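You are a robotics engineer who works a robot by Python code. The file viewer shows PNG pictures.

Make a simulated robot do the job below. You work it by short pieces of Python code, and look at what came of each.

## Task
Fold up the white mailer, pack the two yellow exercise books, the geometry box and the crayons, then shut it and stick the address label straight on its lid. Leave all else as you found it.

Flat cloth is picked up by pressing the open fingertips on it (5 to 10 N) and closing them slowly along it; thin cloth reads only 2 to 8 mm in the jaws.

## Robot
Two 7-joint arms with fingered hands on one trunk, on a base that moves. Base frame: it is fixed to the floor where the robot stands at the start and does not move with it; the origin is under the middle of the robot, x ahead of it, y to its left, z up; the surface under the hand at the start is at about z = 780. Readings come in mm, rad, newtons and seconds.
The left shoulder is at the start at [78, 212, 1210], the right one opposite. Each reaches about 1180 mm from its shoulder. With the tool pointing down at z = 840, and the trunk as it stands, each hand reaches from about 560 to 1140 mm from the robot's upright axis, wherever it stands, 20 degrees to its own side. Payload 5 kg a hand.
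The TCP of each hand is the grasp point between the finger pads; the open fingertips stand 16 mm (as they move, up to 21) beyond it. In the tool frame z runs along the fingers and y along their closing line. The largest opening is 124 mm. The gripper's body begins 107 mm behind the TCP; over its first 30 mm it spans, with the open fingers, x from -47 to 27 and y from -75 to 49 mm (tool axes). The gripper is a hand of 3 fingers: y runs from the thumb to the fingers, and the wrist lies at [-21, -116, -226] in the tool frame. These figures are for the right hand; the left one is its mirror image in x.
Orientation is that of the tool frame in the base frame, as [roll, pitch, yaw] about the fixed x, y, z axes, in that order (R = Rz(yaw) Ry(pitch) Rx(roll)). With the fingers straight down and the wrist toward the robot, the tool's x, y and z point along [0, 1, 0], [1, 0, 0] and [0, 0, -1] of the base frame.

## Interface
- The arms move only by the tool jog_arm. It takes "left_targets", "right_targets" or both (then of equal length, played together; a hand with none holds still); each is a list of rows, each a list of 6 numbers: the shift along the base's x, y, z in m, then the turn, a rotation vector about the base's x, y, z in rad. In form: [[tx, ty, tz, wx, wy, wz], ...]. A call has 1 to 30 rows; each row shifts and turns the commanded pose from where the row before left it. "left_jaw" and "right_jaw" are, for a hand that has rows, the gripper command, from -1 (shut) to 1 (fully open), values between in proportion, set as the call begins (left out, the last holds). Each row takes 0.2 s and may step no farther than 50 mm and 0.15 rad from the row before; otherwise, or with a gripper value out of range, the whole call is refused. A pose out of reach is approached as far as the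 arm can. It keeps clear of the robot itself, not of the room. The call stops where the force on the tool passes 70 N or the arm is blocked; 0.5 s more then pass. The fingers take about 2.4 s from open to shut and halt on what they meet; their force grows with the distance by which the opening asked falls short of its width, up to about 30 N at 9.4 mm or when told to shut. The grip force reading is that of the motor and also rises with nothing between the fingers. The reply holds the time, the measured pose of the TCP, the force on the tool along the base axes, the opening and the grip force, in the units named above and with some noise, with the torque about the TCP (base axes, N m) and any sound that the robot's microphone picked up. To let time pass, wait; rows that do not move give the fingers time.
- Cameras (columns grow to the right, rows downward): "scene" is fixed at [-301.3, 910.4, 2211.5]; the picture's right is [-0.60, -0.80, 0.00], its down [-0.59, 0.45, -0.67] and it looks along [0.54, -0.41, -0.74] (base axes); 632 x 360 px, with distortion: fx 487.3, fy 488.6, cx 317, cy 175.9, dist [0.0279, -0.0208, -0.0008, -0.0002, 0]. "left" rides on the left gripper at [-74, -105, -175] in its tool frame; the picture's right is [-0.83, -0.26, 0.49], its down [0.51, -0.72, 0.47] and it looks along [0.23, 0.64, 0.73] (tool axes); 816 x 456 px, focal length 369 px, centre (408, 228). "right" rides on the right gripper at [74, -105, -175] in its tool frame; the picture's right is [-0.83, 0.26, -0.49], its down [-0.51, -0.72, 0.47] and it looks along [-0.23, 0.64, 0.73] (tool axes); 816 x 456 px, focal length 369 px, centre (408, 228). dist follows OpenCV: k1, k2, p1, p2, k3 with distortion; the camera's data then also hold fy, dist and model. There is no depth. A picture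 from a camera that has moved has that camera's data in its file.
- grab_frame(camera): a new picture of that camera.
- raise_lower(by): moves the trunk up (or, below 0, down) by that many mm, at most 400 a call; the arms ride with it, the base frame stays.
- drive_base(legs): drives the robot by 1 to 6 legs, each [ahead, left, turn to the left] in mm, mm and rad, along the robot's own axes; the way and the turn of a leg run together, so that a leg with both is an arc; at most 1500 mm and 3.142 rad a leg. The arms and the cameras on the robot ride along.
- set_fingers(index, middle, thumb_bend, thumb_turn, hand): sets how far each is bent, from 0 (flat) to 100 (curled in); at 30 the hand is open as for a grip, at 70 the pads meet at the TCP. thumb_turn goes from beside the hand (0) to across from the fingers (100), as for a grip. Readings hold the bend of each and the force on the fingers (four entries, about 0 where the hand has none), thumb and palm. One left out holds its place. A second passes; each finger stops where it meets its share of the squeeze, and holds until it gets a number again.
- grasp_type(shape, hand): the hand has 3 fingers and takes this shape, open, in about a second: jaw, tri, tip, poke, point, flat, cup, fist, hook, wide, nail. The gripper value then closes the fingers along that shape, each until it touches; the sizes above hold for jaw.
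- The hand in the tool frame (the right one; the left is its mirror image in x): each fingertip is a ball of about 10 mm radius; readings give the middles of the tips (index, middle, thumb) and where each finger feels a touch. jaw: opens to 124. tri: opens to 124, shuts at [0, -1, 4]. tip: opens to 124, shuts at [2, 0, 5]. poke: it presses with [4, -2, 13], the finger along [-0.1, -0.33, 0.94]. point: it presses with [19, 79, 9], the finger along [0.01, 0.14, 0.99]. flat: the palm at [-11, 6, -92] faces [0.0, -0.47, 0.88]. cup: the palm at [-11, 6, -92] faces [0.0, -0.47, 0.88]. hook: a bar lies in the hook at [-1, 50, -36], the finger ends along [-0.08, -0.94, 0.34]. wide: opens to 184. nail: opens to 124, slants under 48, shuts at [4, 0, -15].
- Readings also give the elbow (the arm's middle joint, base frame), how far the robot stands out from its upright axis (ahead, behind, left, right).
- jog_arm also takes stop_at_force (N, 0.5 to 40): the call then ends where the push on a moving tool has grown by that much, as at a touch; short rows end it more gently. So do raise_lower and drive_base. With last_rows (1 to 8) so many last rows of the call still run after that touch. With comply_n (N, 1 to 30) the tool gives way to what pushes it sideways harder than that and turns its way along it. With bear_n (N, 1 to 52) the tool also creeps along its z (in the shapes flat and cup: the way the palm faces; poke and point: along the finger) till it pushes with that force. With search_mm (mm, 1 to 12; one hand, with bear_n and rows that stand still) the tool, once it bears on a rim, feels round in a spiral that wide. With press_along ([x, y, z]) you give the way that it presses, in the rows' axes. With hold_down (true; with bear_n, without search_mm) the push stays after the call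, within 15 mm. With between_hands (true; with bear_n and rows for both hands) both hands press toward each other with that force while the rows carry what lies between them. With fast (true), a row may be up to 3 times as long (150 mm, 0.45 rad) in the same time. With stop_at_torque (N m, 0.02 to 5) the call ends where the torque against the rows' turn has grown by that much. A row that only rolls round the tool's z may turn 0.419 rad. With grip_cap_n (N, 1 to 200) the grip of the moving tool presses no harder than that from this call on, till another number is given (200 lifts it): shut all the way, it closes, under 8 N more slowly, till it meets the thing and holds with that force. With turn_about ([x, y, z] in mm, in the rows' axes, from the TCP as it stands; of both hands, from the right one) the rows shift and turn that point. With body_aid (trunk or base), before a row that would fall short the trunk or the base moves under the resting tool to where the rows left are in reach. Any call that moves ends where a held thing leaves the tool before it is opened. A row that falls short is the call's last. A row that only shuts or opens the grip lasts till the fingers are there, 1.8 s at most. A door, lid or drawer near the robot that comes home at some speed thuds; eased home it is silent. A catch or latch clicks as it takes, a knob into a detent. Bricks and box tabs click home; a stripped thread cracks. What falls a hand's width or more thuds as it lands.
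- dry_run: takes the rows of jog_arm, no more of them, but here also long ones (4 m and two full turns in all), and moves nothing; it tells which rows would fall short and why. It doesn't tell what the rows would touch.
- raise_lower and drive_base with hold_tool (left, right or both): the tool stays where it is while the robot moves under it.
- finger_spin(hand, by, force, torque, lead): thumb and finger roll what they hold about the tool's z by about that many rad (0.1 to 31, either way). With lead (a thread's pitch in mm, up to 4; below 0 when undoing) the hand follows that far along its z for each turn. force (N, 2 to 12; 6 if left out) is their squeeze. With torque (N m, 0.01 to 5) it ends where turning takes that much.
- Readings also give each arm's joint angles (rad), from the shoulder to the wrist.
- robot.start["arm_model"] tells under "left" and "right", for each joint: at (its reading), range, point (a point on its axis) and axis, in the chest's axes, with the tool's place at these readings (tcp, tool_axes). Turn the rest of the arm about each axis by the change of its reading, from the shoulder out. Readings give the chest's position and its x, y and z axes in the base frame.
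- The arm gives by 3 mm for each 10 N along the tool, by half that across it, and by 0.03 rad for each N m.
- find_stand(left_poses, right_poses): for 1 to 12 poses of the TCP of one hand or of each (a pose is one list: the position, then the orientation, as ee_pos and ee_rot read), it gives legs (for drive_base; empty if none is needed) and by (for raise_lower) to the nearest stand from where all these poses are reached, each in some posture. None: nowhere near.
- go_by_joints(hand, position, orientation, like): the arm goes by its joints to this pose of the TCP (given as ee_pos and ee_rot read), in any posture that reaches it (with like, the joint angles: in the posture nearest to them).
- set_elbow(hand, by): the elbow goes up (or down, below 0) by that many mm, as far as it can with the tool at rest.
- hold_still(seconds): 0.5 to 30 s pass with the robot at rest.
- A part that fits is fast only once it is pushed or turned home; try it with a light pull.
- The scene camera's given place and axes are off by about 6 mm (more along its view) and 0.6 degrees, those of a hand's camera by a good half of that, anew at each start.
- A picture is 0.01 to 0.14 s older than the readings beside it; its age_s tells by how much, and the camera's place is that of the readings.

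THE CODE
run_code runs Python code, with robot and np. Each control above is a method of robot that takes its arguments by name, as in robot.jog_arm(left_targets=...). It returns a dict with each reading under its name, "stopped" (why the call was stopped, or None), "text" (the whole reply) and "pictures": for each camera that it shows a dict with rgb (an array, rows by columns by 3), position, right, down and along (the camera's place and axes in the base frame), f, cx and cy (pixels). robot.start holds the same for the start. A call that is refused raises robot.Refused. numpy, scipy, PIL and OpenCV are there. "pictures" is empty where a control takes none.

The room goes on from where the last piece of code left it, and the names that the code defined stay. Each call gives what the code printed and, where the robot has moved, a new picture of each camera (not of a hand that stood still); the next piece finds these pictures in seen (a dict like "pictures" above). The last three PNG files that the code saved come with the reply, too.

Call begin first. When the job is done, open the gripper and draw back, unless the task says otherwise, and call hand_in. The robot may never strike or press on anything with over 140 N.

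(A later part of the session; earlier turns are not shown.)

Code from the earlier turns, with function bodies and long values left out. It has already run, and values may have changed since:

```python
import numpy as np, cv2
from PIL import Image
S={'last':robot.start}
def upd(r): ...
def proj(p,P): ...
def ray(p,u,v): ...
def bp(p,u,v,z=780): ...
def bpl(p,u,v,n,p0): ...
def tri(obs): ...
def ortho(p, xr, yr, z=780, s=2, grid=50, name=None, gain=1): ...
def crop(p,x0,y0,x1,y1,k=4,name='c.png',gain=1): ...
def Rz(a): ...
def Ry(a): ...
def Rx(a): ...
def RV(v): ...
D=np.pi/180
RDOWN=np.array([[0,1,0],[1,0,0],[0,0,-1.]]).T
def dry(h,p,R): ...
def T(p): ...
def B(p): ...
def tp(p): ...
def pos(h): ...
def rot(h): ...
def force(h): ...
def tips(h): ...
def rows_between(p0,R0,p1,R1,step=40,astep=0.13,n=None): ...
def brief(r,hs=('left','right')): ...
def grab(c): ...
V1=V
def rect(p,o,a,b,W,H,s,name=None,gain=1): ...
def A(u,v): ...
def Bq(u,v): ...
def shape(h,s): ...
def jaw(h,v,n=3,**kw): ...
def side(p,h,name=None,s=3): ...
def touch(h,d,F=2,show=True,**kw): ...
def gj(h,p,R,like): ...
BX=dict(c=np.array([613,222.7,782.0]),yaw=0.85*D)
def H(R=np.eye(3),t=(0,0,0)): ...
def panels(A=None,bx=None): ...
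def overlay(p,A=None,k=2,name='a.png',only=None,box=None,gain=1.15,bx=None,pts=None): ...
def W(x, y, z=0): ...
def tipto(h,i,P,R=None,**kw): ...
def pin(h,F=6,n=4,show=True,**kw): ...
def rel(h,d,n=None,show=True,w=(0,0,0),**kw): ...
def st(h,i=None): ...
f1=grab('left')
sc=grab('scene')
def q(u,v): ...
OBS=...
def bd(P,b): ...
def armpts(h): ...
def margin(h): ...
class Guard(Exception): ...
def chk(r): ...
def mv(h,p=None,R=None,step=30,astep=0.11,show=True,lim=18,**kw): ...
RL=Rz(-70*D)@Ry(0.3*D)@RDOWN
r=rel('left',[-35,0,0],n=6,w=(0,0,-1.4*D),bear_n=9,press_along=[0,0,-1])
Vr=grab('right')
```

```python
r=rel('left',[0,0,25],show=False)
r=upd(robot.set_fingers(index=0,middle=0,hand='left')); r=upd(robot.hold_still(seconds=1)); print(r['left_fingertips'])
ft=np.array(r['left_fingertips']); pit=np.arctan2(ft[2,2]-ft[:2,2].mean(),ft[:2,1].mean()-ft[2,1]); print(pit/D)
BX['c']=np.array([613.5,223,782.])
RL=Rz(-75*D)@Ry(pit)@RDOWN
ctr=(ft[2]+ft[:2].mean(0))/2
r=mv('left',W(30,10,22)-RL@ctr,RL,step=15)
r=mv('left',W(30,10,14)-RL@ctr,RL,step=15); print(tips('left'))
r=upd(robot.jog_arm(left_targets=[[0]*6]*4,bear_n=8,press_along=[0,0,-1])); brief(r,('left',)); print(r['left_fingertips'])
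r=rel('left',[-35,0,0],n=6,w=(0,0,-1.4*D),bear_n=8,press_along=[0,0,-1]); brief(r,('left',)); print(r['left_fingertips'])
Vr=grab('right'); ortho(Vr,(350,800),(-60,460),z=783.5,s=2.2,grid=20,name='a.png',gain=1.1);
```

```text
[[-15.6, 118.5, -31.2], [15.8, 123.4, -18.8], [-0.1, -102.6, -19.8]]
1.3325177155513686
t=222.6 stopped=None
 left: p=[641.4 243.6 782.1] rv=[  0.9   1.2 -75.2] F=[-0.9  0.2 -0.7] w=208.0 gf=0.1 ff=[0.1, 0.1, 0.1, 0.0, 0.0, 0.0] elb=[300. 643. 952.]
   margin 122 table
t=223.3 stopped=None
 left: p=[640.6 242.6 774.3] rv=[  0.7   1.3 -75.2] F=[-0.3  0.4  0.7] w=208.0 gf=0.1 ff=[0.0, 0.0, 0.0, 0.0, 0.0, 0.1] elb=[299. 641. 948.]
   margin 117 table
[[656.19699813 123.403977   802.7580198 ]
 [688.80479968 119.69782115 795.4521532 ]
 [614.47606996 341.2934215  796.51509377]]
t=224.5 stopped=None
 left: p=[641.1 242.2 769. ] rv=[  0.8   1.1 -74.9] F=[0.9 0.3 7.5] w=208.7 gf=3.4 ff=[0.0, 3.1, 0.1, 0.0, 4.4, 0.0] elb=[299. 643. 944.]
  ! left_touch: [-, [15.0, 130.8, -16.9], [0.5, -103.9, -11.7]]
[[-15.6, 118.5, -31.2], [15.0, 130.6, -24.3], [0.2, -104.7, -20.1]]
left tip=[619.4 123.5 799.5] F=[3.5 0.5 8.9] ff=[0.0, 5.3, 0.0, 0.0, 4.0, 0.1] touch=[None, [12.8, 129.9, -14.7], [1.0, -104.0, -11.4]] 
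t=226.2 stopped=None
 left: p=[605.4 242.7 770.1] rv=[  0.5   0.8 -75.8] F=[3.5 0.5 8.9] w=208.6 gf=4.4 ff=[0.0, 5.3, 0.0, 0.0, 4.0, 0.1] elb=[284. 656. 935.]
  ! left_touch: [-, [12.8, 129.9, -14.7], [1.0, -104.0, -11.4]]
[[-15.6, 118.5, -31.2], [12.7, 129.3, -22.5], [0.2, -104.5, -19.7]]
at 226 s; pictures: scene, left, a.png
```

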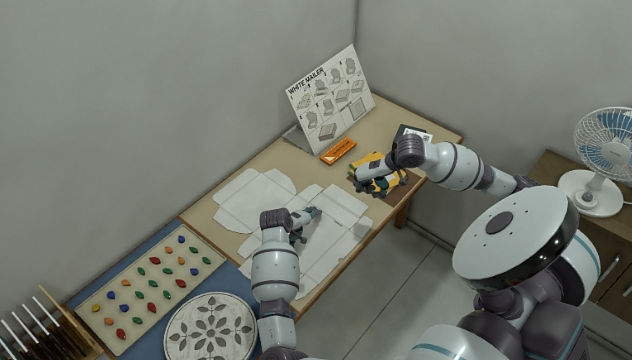

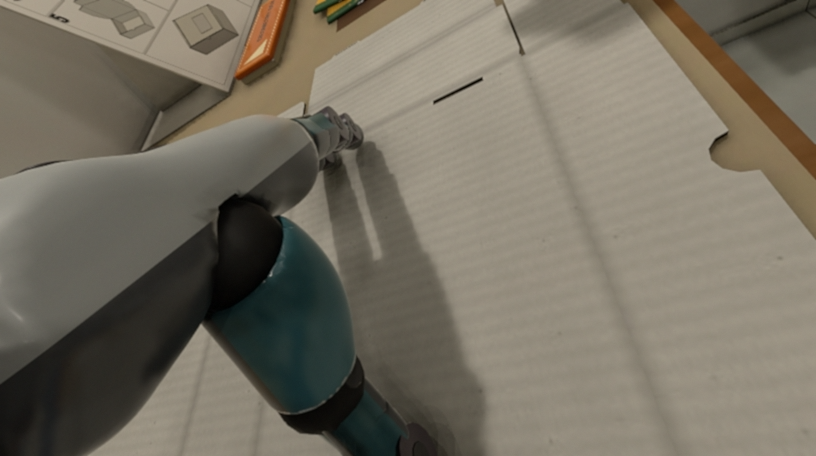

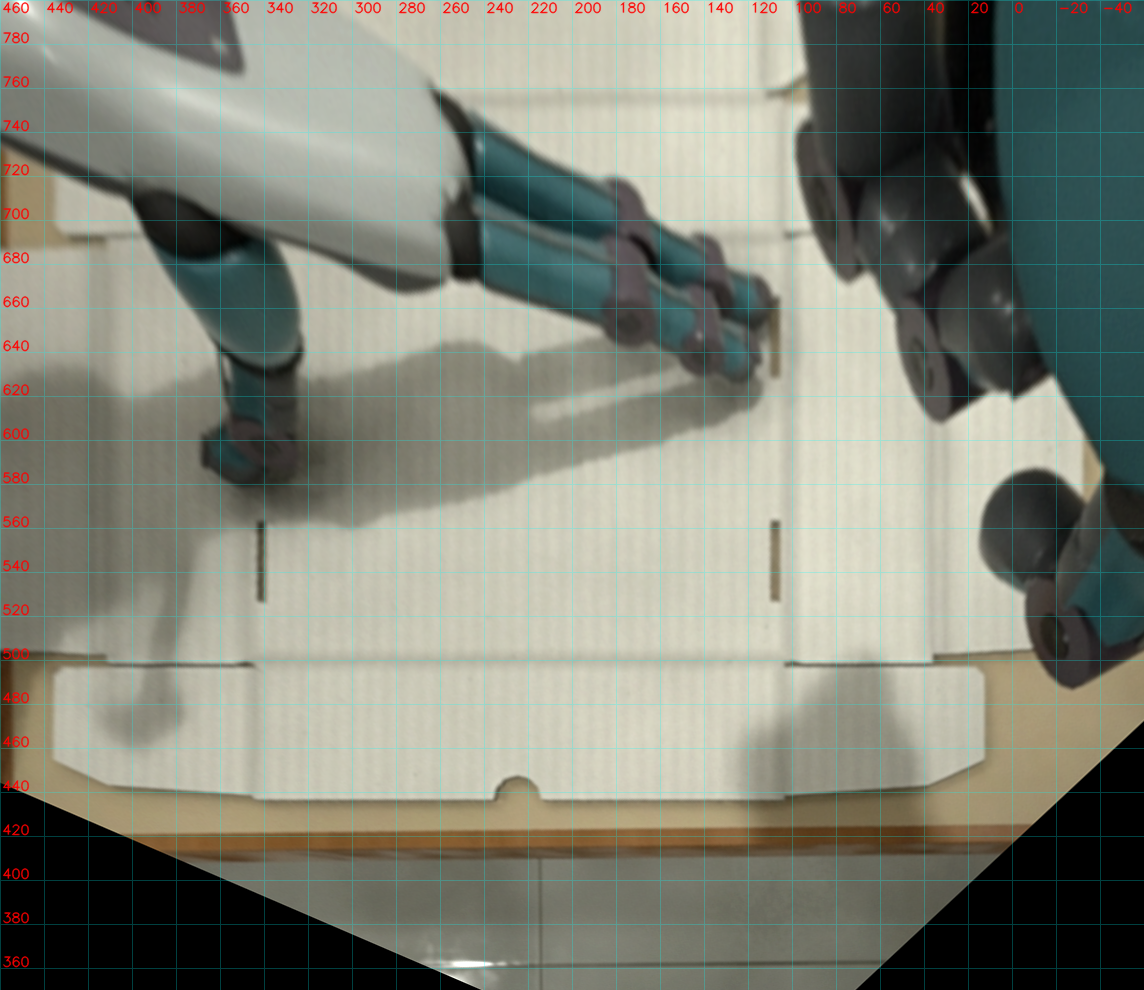

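```python
r=upd(robot.jog_arm(left_targets=[[0]*6]*4,bear_n=16,press_along=[0,0,-1])); brief(r,('left',)); print(r['left_fingertips'])
r=rel('left',[-50,0,0],n=16,bear_n=16,press_along=[0,0,-1]); brief(r,('left',)); print(r['left_fingertips'])
Vr=grab('right'); ortho(Vr,(350,800),(-60,460),z=783.5,s=2.2,grid=20,name='a.png',gain=1.1);
```

```text
t=227.5 stopped=None
 left: p=[605.7 243.1 766. ] rv=[  1.7   2.2 -76.5] F=[ 0.9 -0.6 10.8] w=208.8 gf=5.6 ff=[0.6, 1.0, 0.1, 0.0, 9.7, 0.0] elb=[288. 654. 937.]
  ! left_touch: [[-15.7, 119.2, -21.6], [20.6, 136.9, -23.3], [0.9, -103.7, -12.8]]
[[-15.6, 118.5, -31.2], [19.6, 135.3, -31.3], [0.2, -104.5, -19.7]]
left tip=[573. 123. 794.] F=[ 6.2  0.8 16. ] ff=[0.0, 5.8, 0.0, 0.0, 10.8, 0.0] touch=[None, [23.1, 133.1, -18.8], [3.6, -103.5, -11.3]] 
t=231.2 stopped=None
 left: p=[559.5 242.1 767.3] rv=[  1.3   1.3 -76.2] F=[ 6.2  0.8 16. ] w=207.9 gf=8.4 ff=[0.0, 5.8, 0.0, 0.0, 10.8, 0.0] elb=[264. 679. 920.]
  ! left_touch: [-, [23.1, 133.1, -18.8], [3.6, -103.5, -11.3]]
[[-15.3, 118.1, -30.3], [22.3, 133.1, -25.9], [3.6, -104.1, -20.4]]
at 231 s; pictures: scene, left, a.png
```

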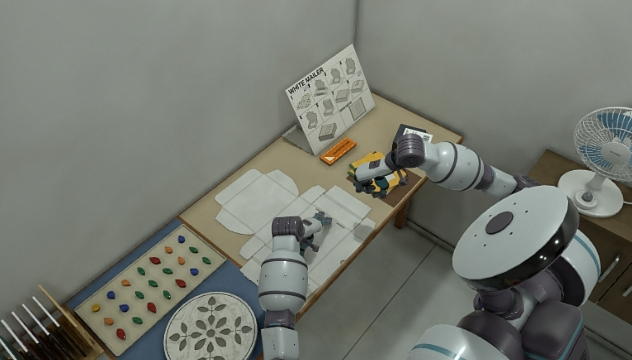

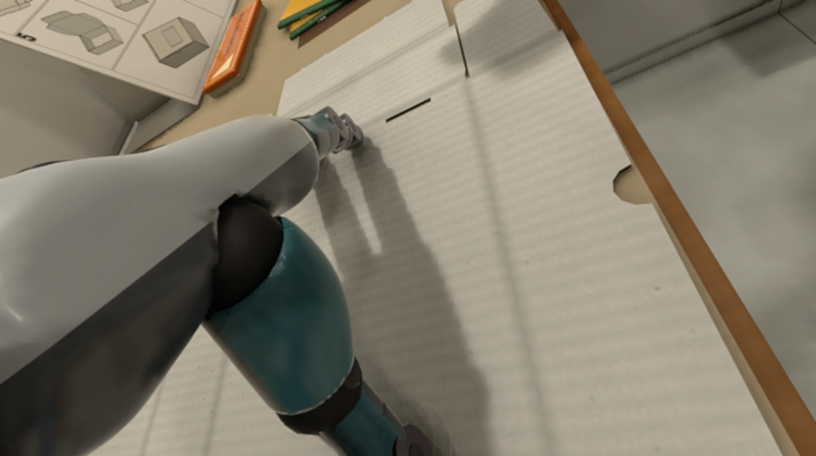

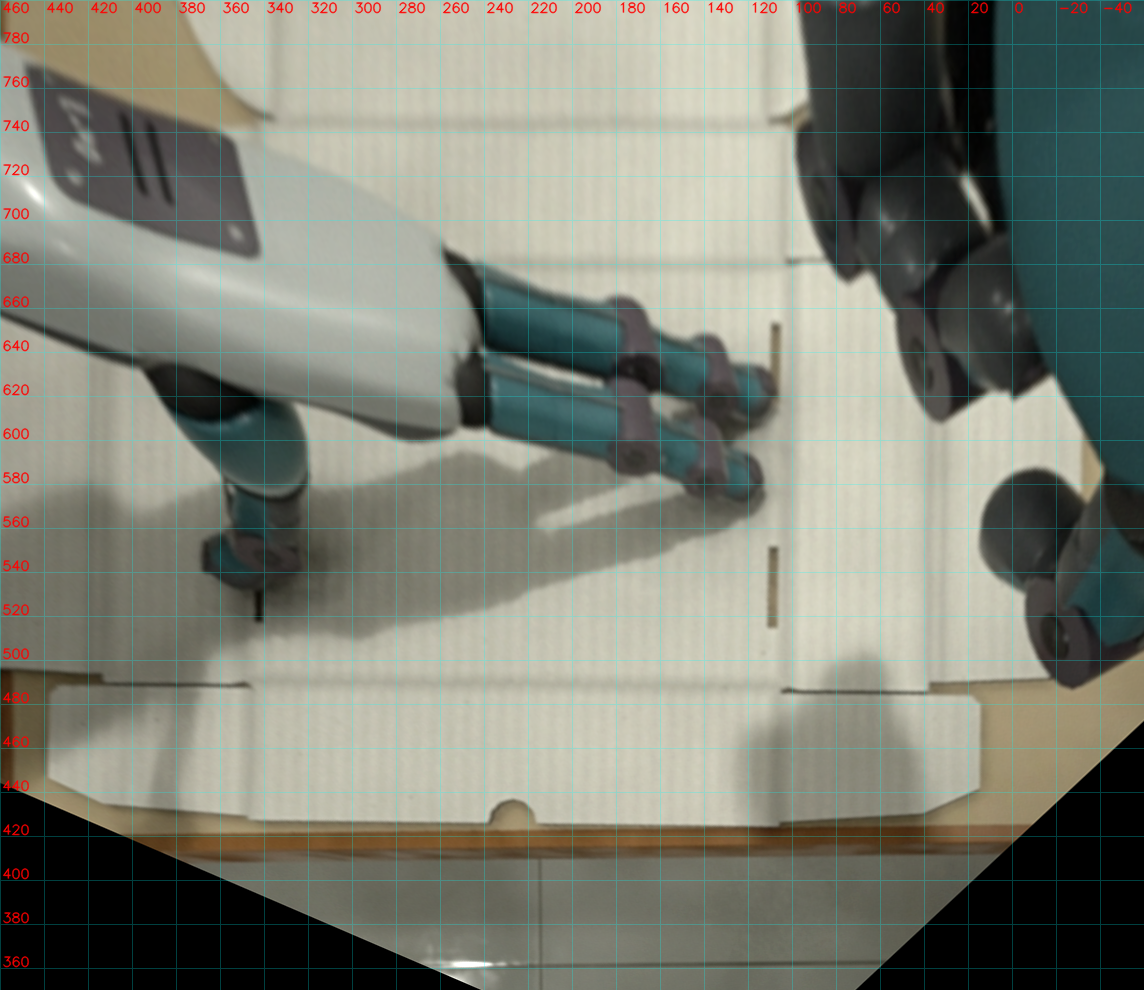

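```python
r=rel('left',[0,20,70],show=False)
BX['c']=np.array([584.5,225.5,782.]);BX['yaw']=-0.6*D
shape('left','point'); shape('right','point')
S['iright']=0
RL=Rz(-15*D)@Ry(-6*D)@RDOWN; RR=Rz(15*D)@Ry(-6*D)@RDOWN
r=tipto('left',0,W(174,190,60),RL)
r=tipto('right',0,W(174,-190,60),RR)
r=tipto('left',0,W(174,190,20),RL,step=15)
r=tipto('right',0,W(174,-190,20),RR,step=15)
Vr=grab('right');Vl=grab('left')
overlay(Vr,name='a.png',k=1.5);overlay(Vl,name='b.png',k=1.5); print(tips('left'),tips('right'))
```

```text
point [[-20.0, 86.8, -4.4], [14.3, -8.8, -68.9], [-23.1, 36.9, -31.9]] [22.0, 100.0, 100.0, 86.0] 0.0
point [[17.9, 77.0, 0.3], [-14.6, -9.4, -68.5], [22.4, 37.3, -32.6]] [28.0, 100.0, 100.0, 86.0] 118.9
t=241.6 stopped=None
 left: p=[691.6 456.8 824.4] rv=[ -0.1  -3.1 -15.1] F=[ 0.5 -0.4 -0.3] w=119.2 gf=0.1 ff=[0.0, 0.0, 0.0, 0.0, 0.1, 0.0] elb=[225. 759. 927.]
   margin 127 table
t=247.9 stopped=None
 right: p=[685.8  -4.5 831.7] rv=[ 0.8 -6.  15.1] F=[ 0.6 -0.1  0.8] w=118.9 gf=0.0 ff=[0.0, 0.1, 0.0, 0.1, 0.0, 0.0] elb=[ 152. -189.  920.]
   margin 104 cabinet
t=248.9 stopped=None
 left: p=[692.6 450.1 793.9] rv=[ -0.6  -5.5 -15.2] F=[ 0.2 -1.1 -0.5] w=119.2 gf=0.1 ff=[0.1, 0.0, 0.1, 0.0, 0.0, 0.0] elb=[213. 757. 908.]
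   margin 101 table
t=250.0 stopped=None
 right: p=[688.2  -4.6 794. ] rv=[ 0.7 -6.1 15. ] F=[ 0.2 -0.   0.8] w=118.9 gf=0.1 ff=[0.0, 0.0, 0.0, 0.1, 0.0, 0.0] elb=[ 144. -184.  906.]
   margin 107 cabinet
[[761.40589189 411.90199595 801.74567769]
 [681.2347759  468.05216608 862.0572898 ]
 [718.80014052 419.16512788 829.57420378]] [[757.38814923  33.23333804 802.28346802]
 [675.8505546  -22.97085222 861.12571185]
 [714.8532277   25.72227019 830.36093782]]
at 250 s; pictures: scene, right, left, a.png, b.png
```

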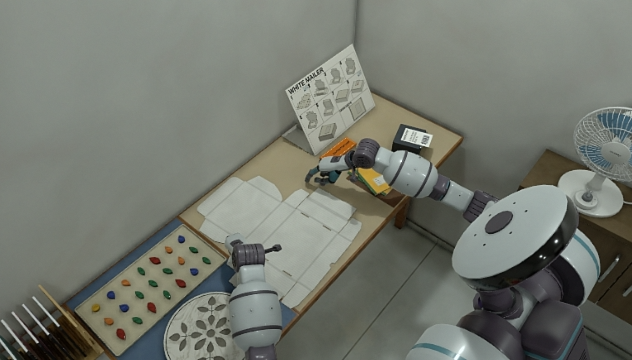

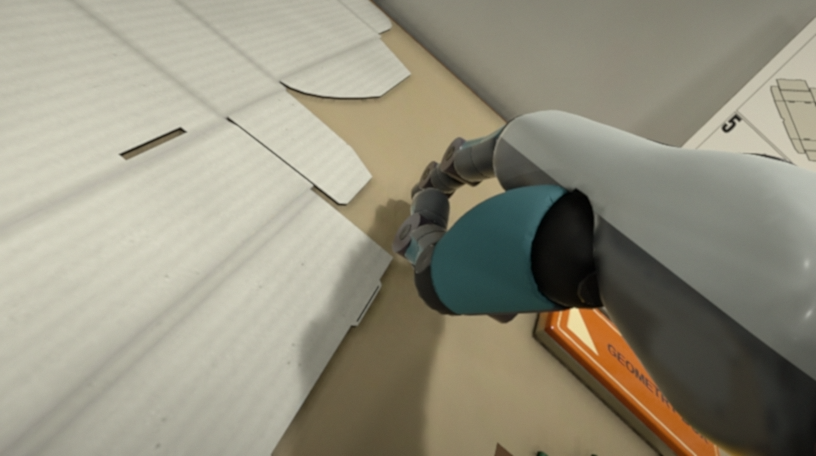

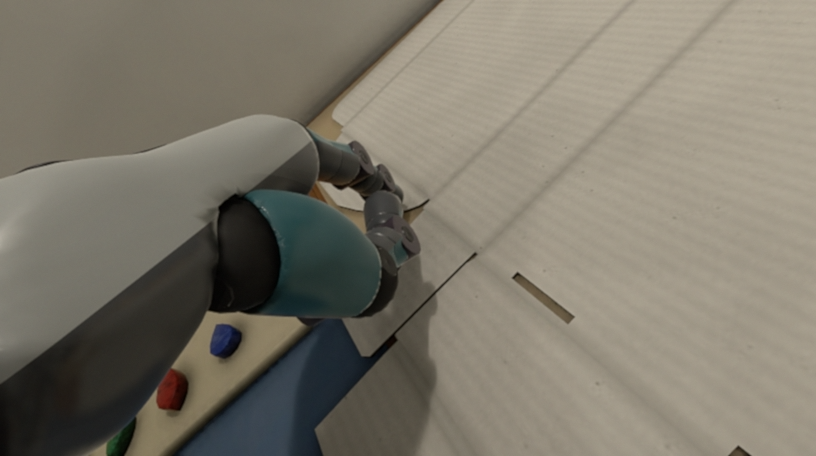

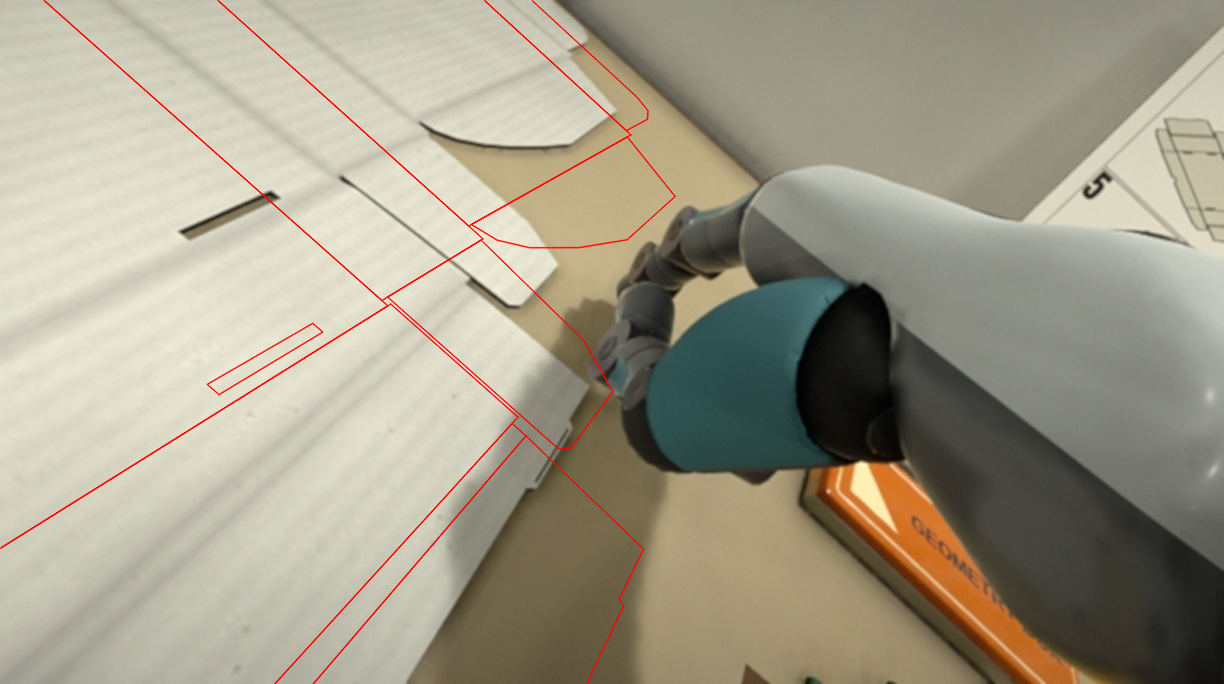

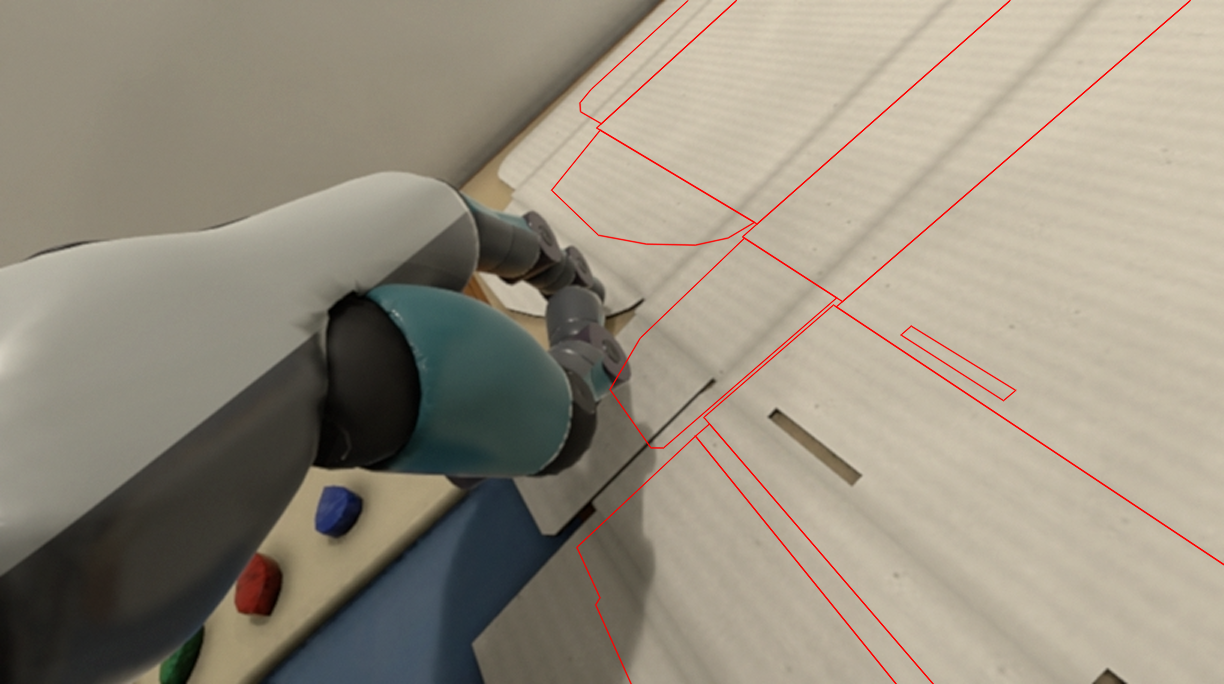

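```python
r=tipto('right',0,W(174,-190,90),RR)
r=tipto('left',0,W(174,190,90),RL)
Vr=grab('right');Vl=grab('left');sc=grab('scene')
a=ortho(Vr,(400,1030),(-20,620),z=783.5,s=1.25,grid=50,gain=1.1);b=ortho(Vl,(400,1030),(-20,620),z=783.5,s=1.25,grid=50,gain=1.1)
Image.fromarray(np.hstack([b,a])).save('a.png')
a=ortho(sc,(380,1030),(-100,950),z=783.5,s=0.75,grid=100);b=ortho(V1['scene'],(380,1030),(-100,950),z=783.5,s=0.75,grid=100)
Image.fromarray(np.hstack([b,a])).save('b.png')
```

```text
t=251.1 stopped=None
 right: p=[688.6  -1.9 865.9] rv=[ 1.1 -6.  15. ] F=[ 0.   0.1 -0.1] w=118.9 gf=0.1 ff=[0.0, 0.0, 0.0, 0.0, 0.0, 0.1] elb=[ 165. -191.  931.]
   margin 107 cabinet
t=252.1 stopped=None
 left: p=[690.4 453.3 862.8] rv=[ -0.8  -6.  -14.7] F=[ 0.2 -0.7  0.5] w=119.2 gf=0.1 ff=[0.0, 0.1, 0.1, 0.1, 0.0, 0.0] elb=[230. 765. 933.]
   margin 146 table
at 252 s; pictures: scene, right, left, a.png, b.png
```

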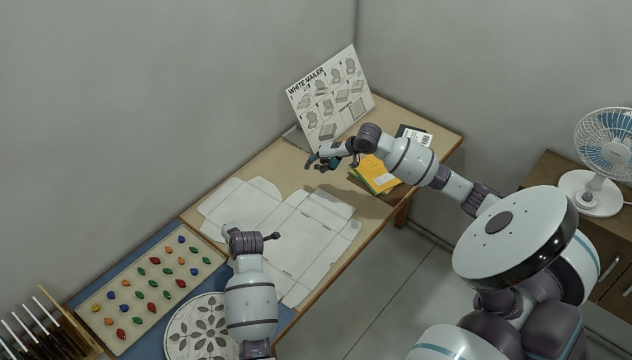

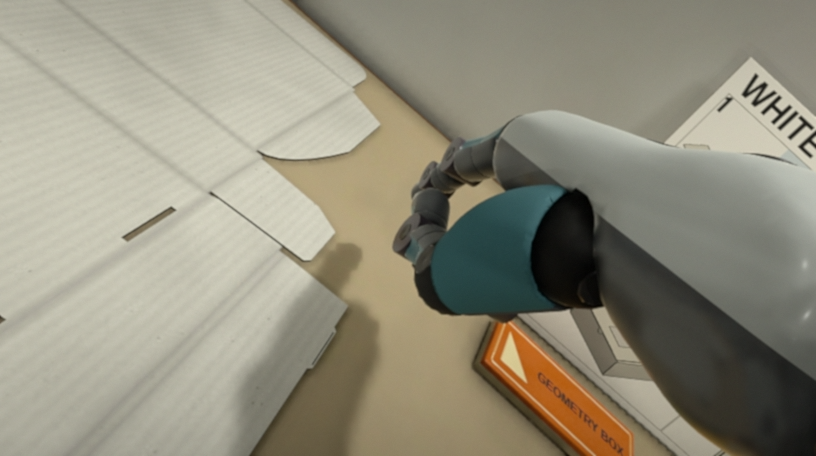

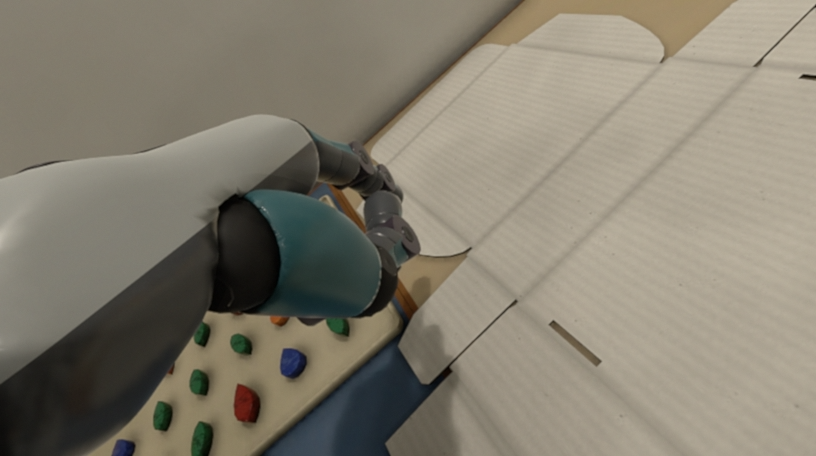

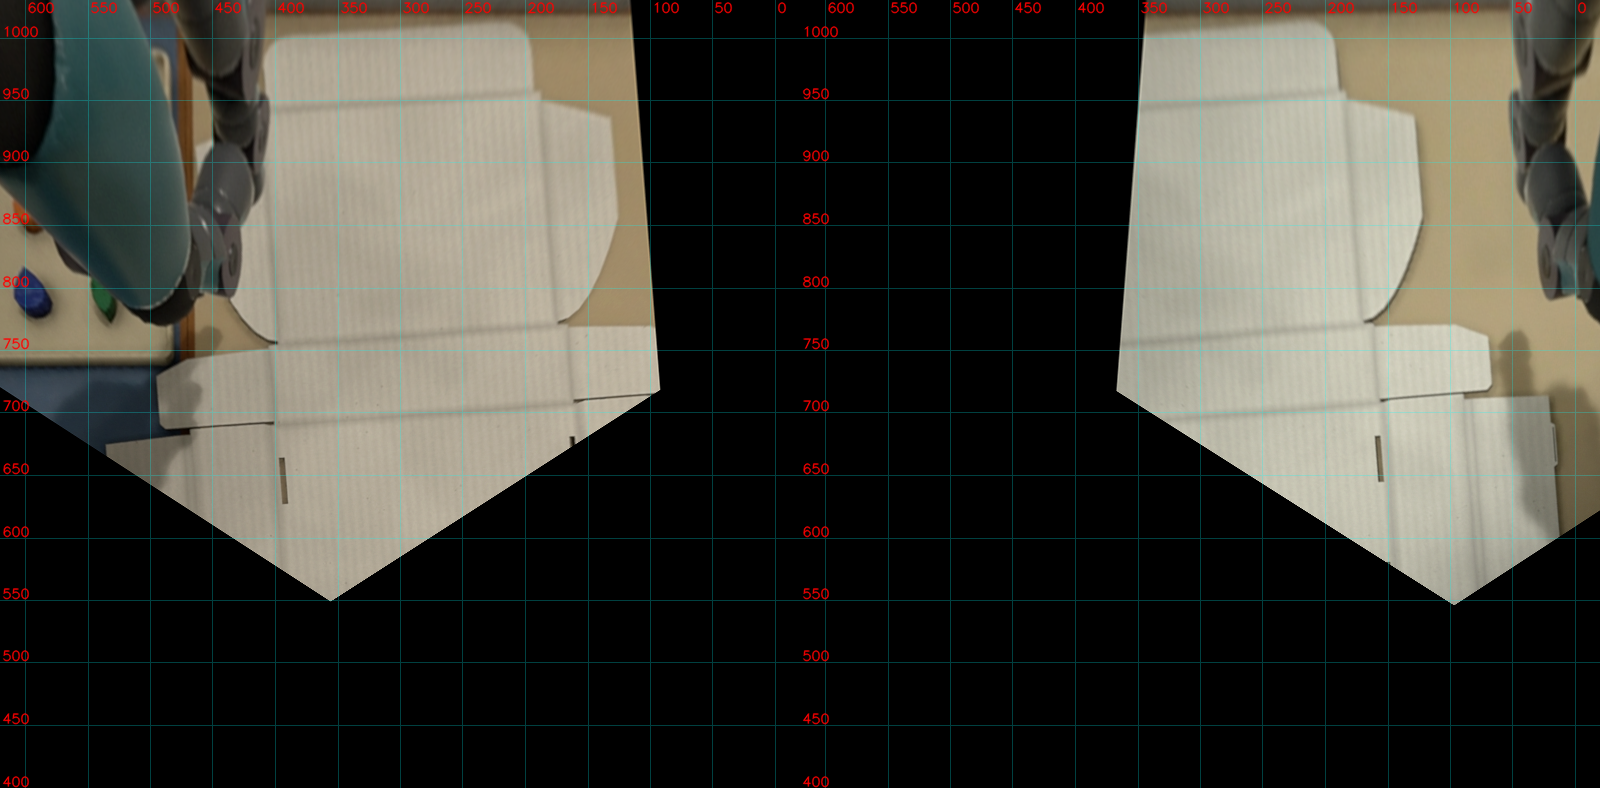

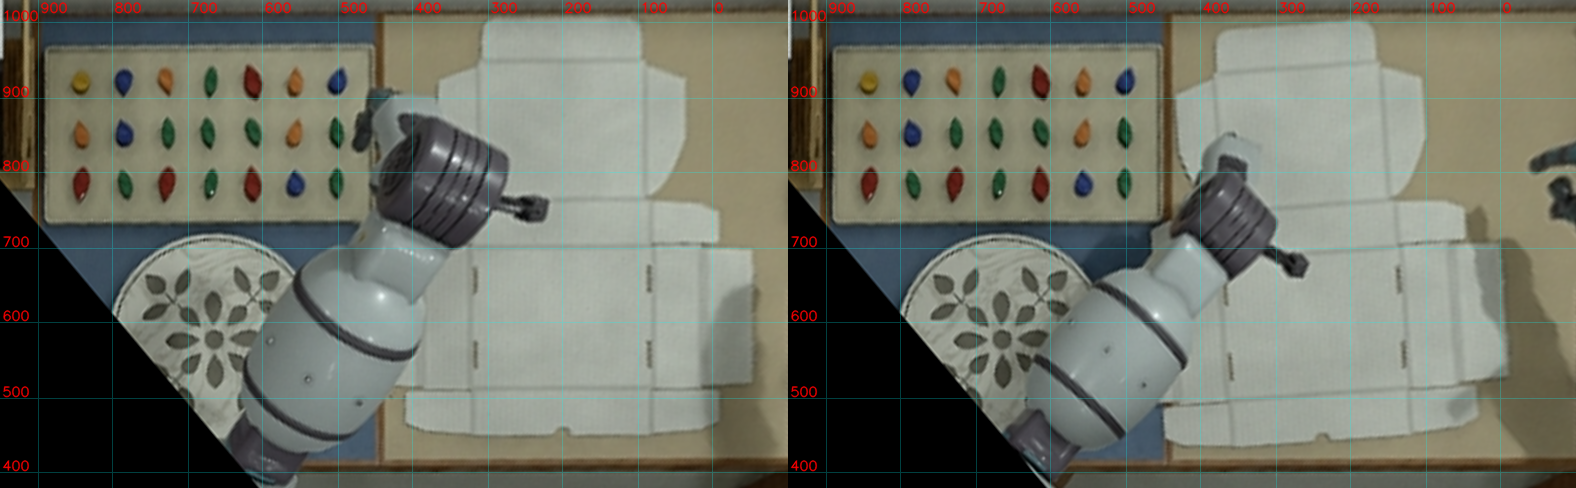

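```python
BX['c']=np.array([603.6,271.9,782.]);BX['yaw']=4.1*D
r=tipto('right',0,W(174,-175,40),RR,show=False)
r=tipto('left',0,W(172,168,40),RL,show=False)
r=tipto('right',0,W(174,-175,17),RR,step=12,show=False)
r=tipto('left',0,W(172,168,17),RL,step=12,show=False)
r=touch('right',[0,0,-14],1.5,show=False); st('right')
r=touch('left',[0,0,-14],1.5,show=False); st('left')
Vr=grab('right');Vl=grab('left')
Image.fromarray(np.hstack([overlay(Vl,name=None,k=2,box=(300,50,700,400)),overlay(Vr,name=None,k=2,box=(116,50,516,400))])).save('a.png')
```

```text
right tip=[790.3 111.2 789.6] F=[-0.6  0.   0.8] ff=[1.4, 0.0, 0.0, 0.0, 0.1, 0.0] touch=[[19.6, 77.1, 8.0], None, None] stopped in row 7 (right hand): the force on the tool changed by as much as was asked; the commanded pose now lies on the row's line, as far along as the tool got
left tip=[765.8 450.4 788.4] F=[0.4 0.9 0.5] ff=[0.7, 0.0, 0.0, 0.1, 0.0, 0.0] touch=[[-18.6, 77.1, 8.0], None, None] stopped in row 7 (left hand): the force on the tool changed by as much as was asked; the commanded pose now lies on the row's line, as far along as the tool got
at 260 s; pictures: scene, right, left, a.png
```

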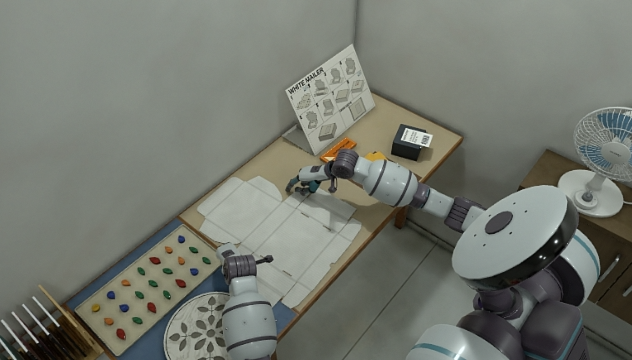

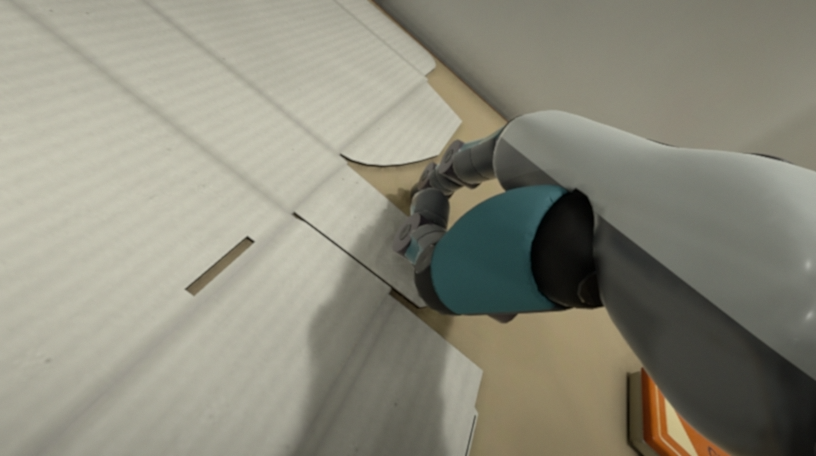

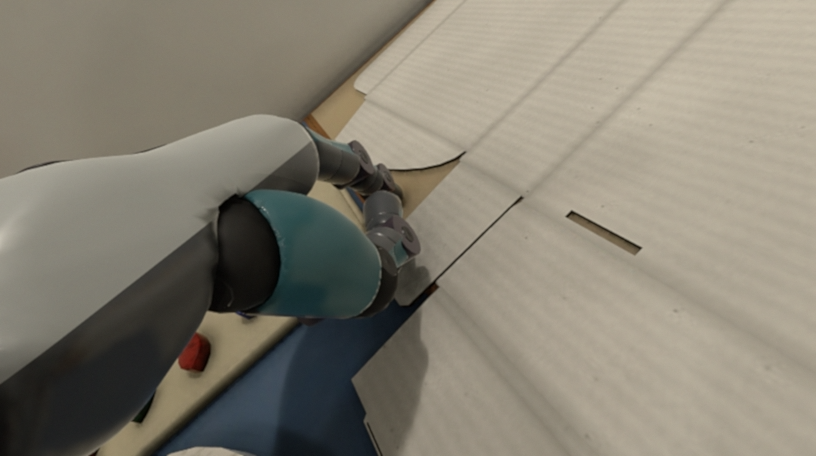

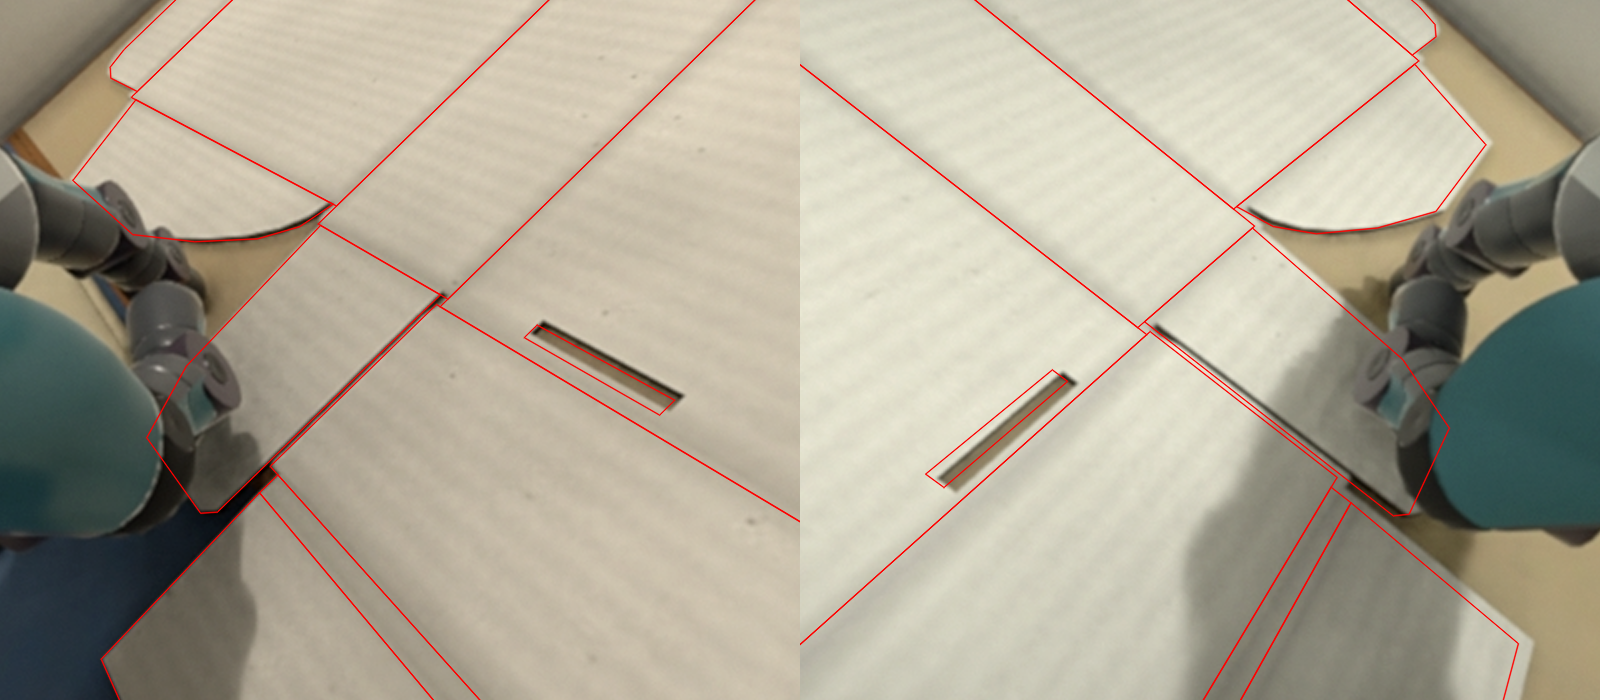

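```python
def rel2(dl,dr,n,wl=(0,0,0),wr=(0,0,0),show=True,**kw):
    f=lambda d,w:[[float(a) for a in list(B(d)/n/1000)+list(B(w)/n)]]*n
    r=upd(robot.jog_arm(left_targets=f(dl,wl),right_targets=f(dr,wr),**kw))
    if show: st('left');st('right')
    return r
r=rel2([0,0,0.5],[0,0,0],1)
r=rel2([-50,-8,0],[-62,-10,0],14)
Vr=grab('right');Vl=grab('left')
a=ortho(Vr,(400,1030),(-20,620),z=783.5,s=1.25,grid=50,gain=1.1);b=ortho(Vl,(400,1030),(-20,620),z=783.5,s=1.25,grid=50,gain=1.1)
Image.fromarray(np.hstack([b,a])).save('a.png'); print(margin('right'))
```

```text
left tip=[765.8 450.4 788.4] F=[ 0.1 -0.4  1.6] ff=[1.2, 0.0, 0.0, 0.0, 0.1, 0.0] touch=[[-19.1, 76.7, 7.3], None, None] 
right tip=[790.7 110.3 788.9] F=[ 0.7 -0.3  0.6] ff=[1.4, 0.0, 0.0, 0.0, 0.1, 0.0] touch=[[18.3, 76.9, 7.9], None, None] 
left tip=[713.7 444.1 788. ] F=[0.  0.1 1.2] ff=[0.9, 0.1, 0.1, 0.1, 0.0, 0.0] touch=[[-20.8, 74.4, 6.8], None, None] 
right tip=[727.1 100.6 789.5] F=[ 0.2 -0.1  2.8] ff=[2.2, 0.0, 0.0, 0.0, 0.0, 0.0] touch=[[20.4, 76.1, 7.1], None, None] 
(np.float64(98.4616666047508), 'table')
at 264 s; pictures: scene, right, left, a.png
```

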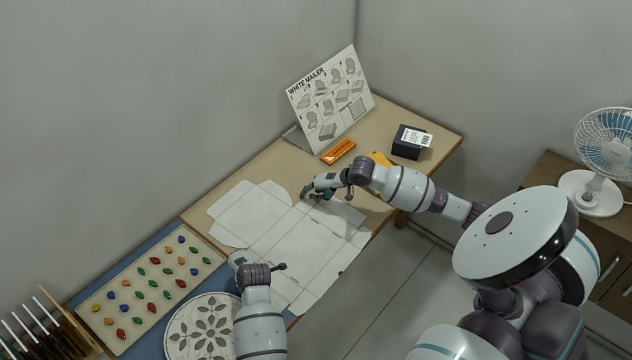

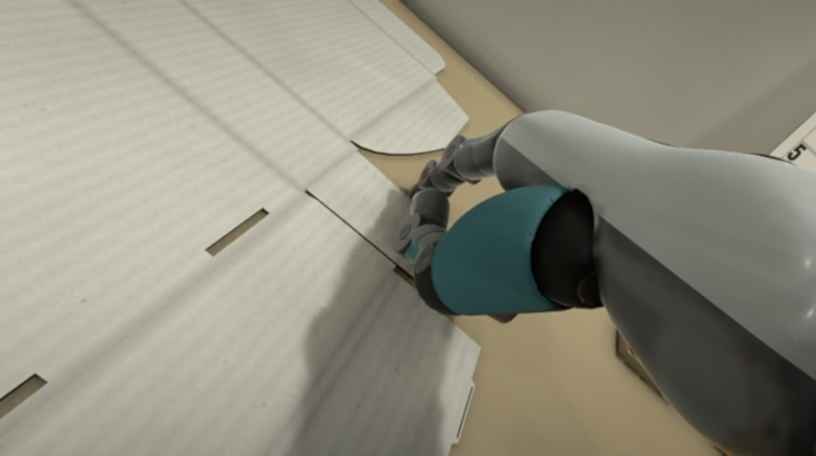

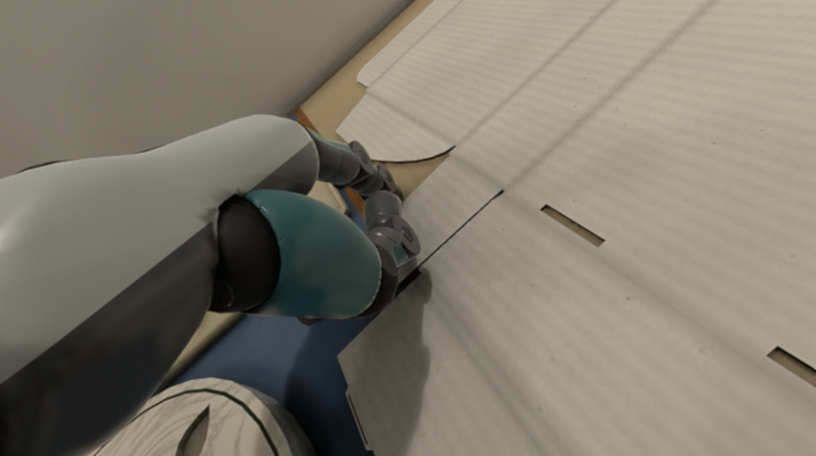

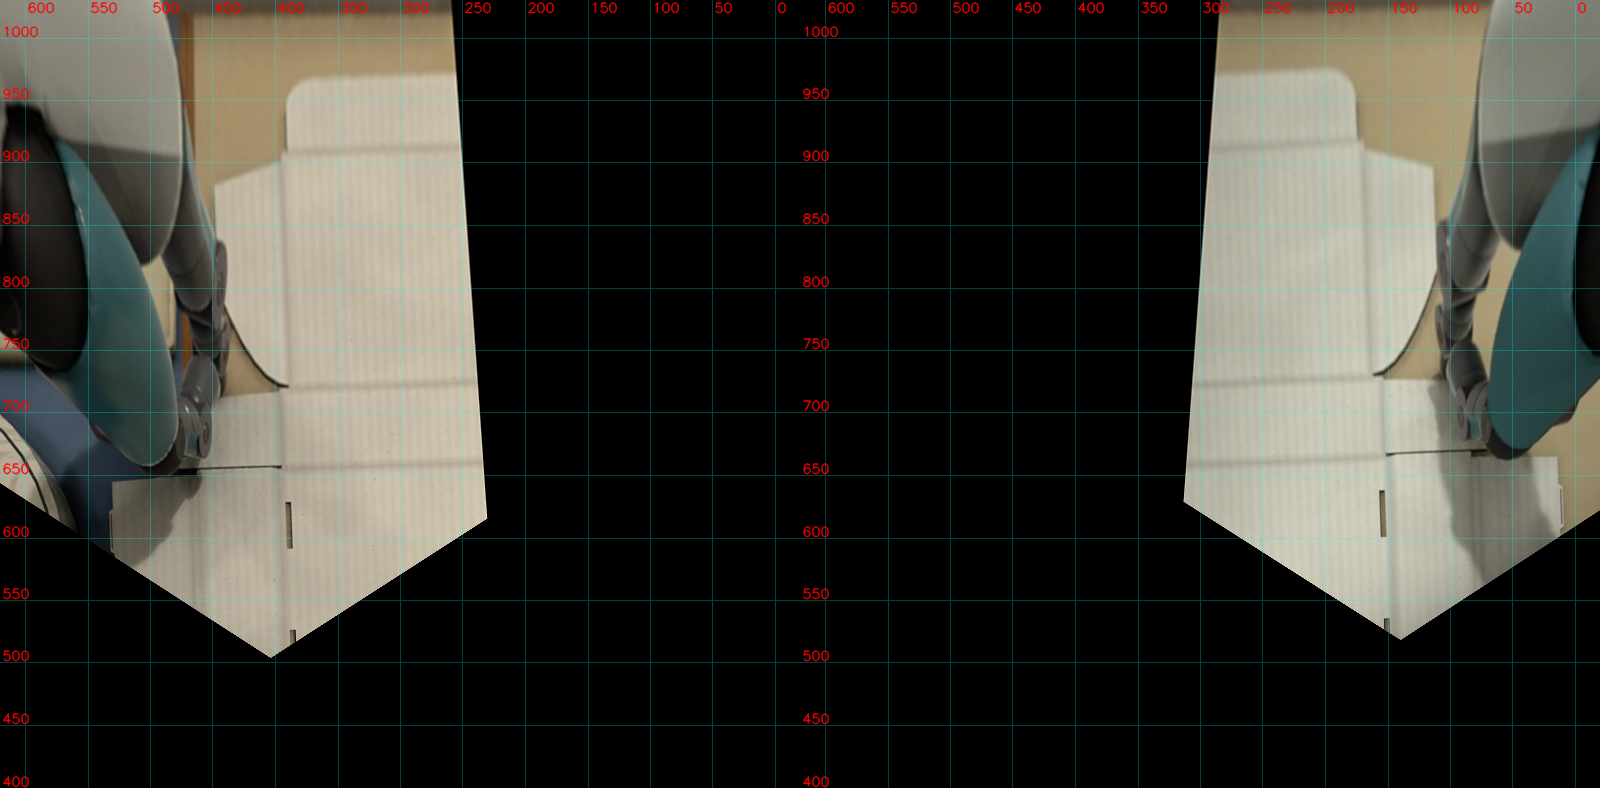

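```python
r=rel2([-78,-14,0],[-88,-14,0.3],20)
r=rel2([6,0,3],[6,0,3],2,show=False)
r=rel2([0,0,80],[0,0,80],6,show=False)
r=mv('left',[470,450,920],Rz(-40*D)@RDOWN)
r=mv('right',[470,90,920],Rz(25*D)@RDOWN)
Vr=grab('right');Vl=grab('left')
a=ortho(Vr,(300,930),(-20,620),z=783.5,s=1.25,grid=50,gain=1.1);b=ortho(Vl,(300,930),(-20,620),z=783.5,s=1.25,grid=50,gain=1.1)
Image.fromarray(np.hstack([b,a])).save('a.png')
```

```text
left tip=[635.3 431.3 787.2] F=[-0.1 -0.6  1.4] ff=[1.1, 0.0, 0.0, 0.0, 0.0, 0.1] touch=[[-18.2, 74.7, 8.2], None, None] 
right tip=[640.3  84.6 788.6] F=[ 1.3 -0.7  0.6] ff=[1.0, 0.0, 0.0, 0.0, 0.0, 0.0] touch=[[20.3, 75.5, 6.9], None, None] 
t=273.3 stopped=None
 left: p=[470.9 448.9 920.8] rv=[ -0.1   0.1 -39.8] F=[0.7 0.8 0.9] w=119.0 gf=0.2 ff=[0.0, 0.0, 0.1, 0.0, 0.0, 0.1] elb=[155. 861. 956.]
   margin 226 table
t=276.4 stopped=None
 right: p=[469.8  90.5 920.1] rv=[-0.  -0.3 24.9] F=[-0.2 -0.4 -0.1] w=0.0 gf=0.1 ff=[0.0, 0.1, 0.0, 0.0, 0.0, 0.0] elb=[  86. -243.  932.]
   margin 50 cabinet
at 276 s; pictures: scene, right, left, a.png
```

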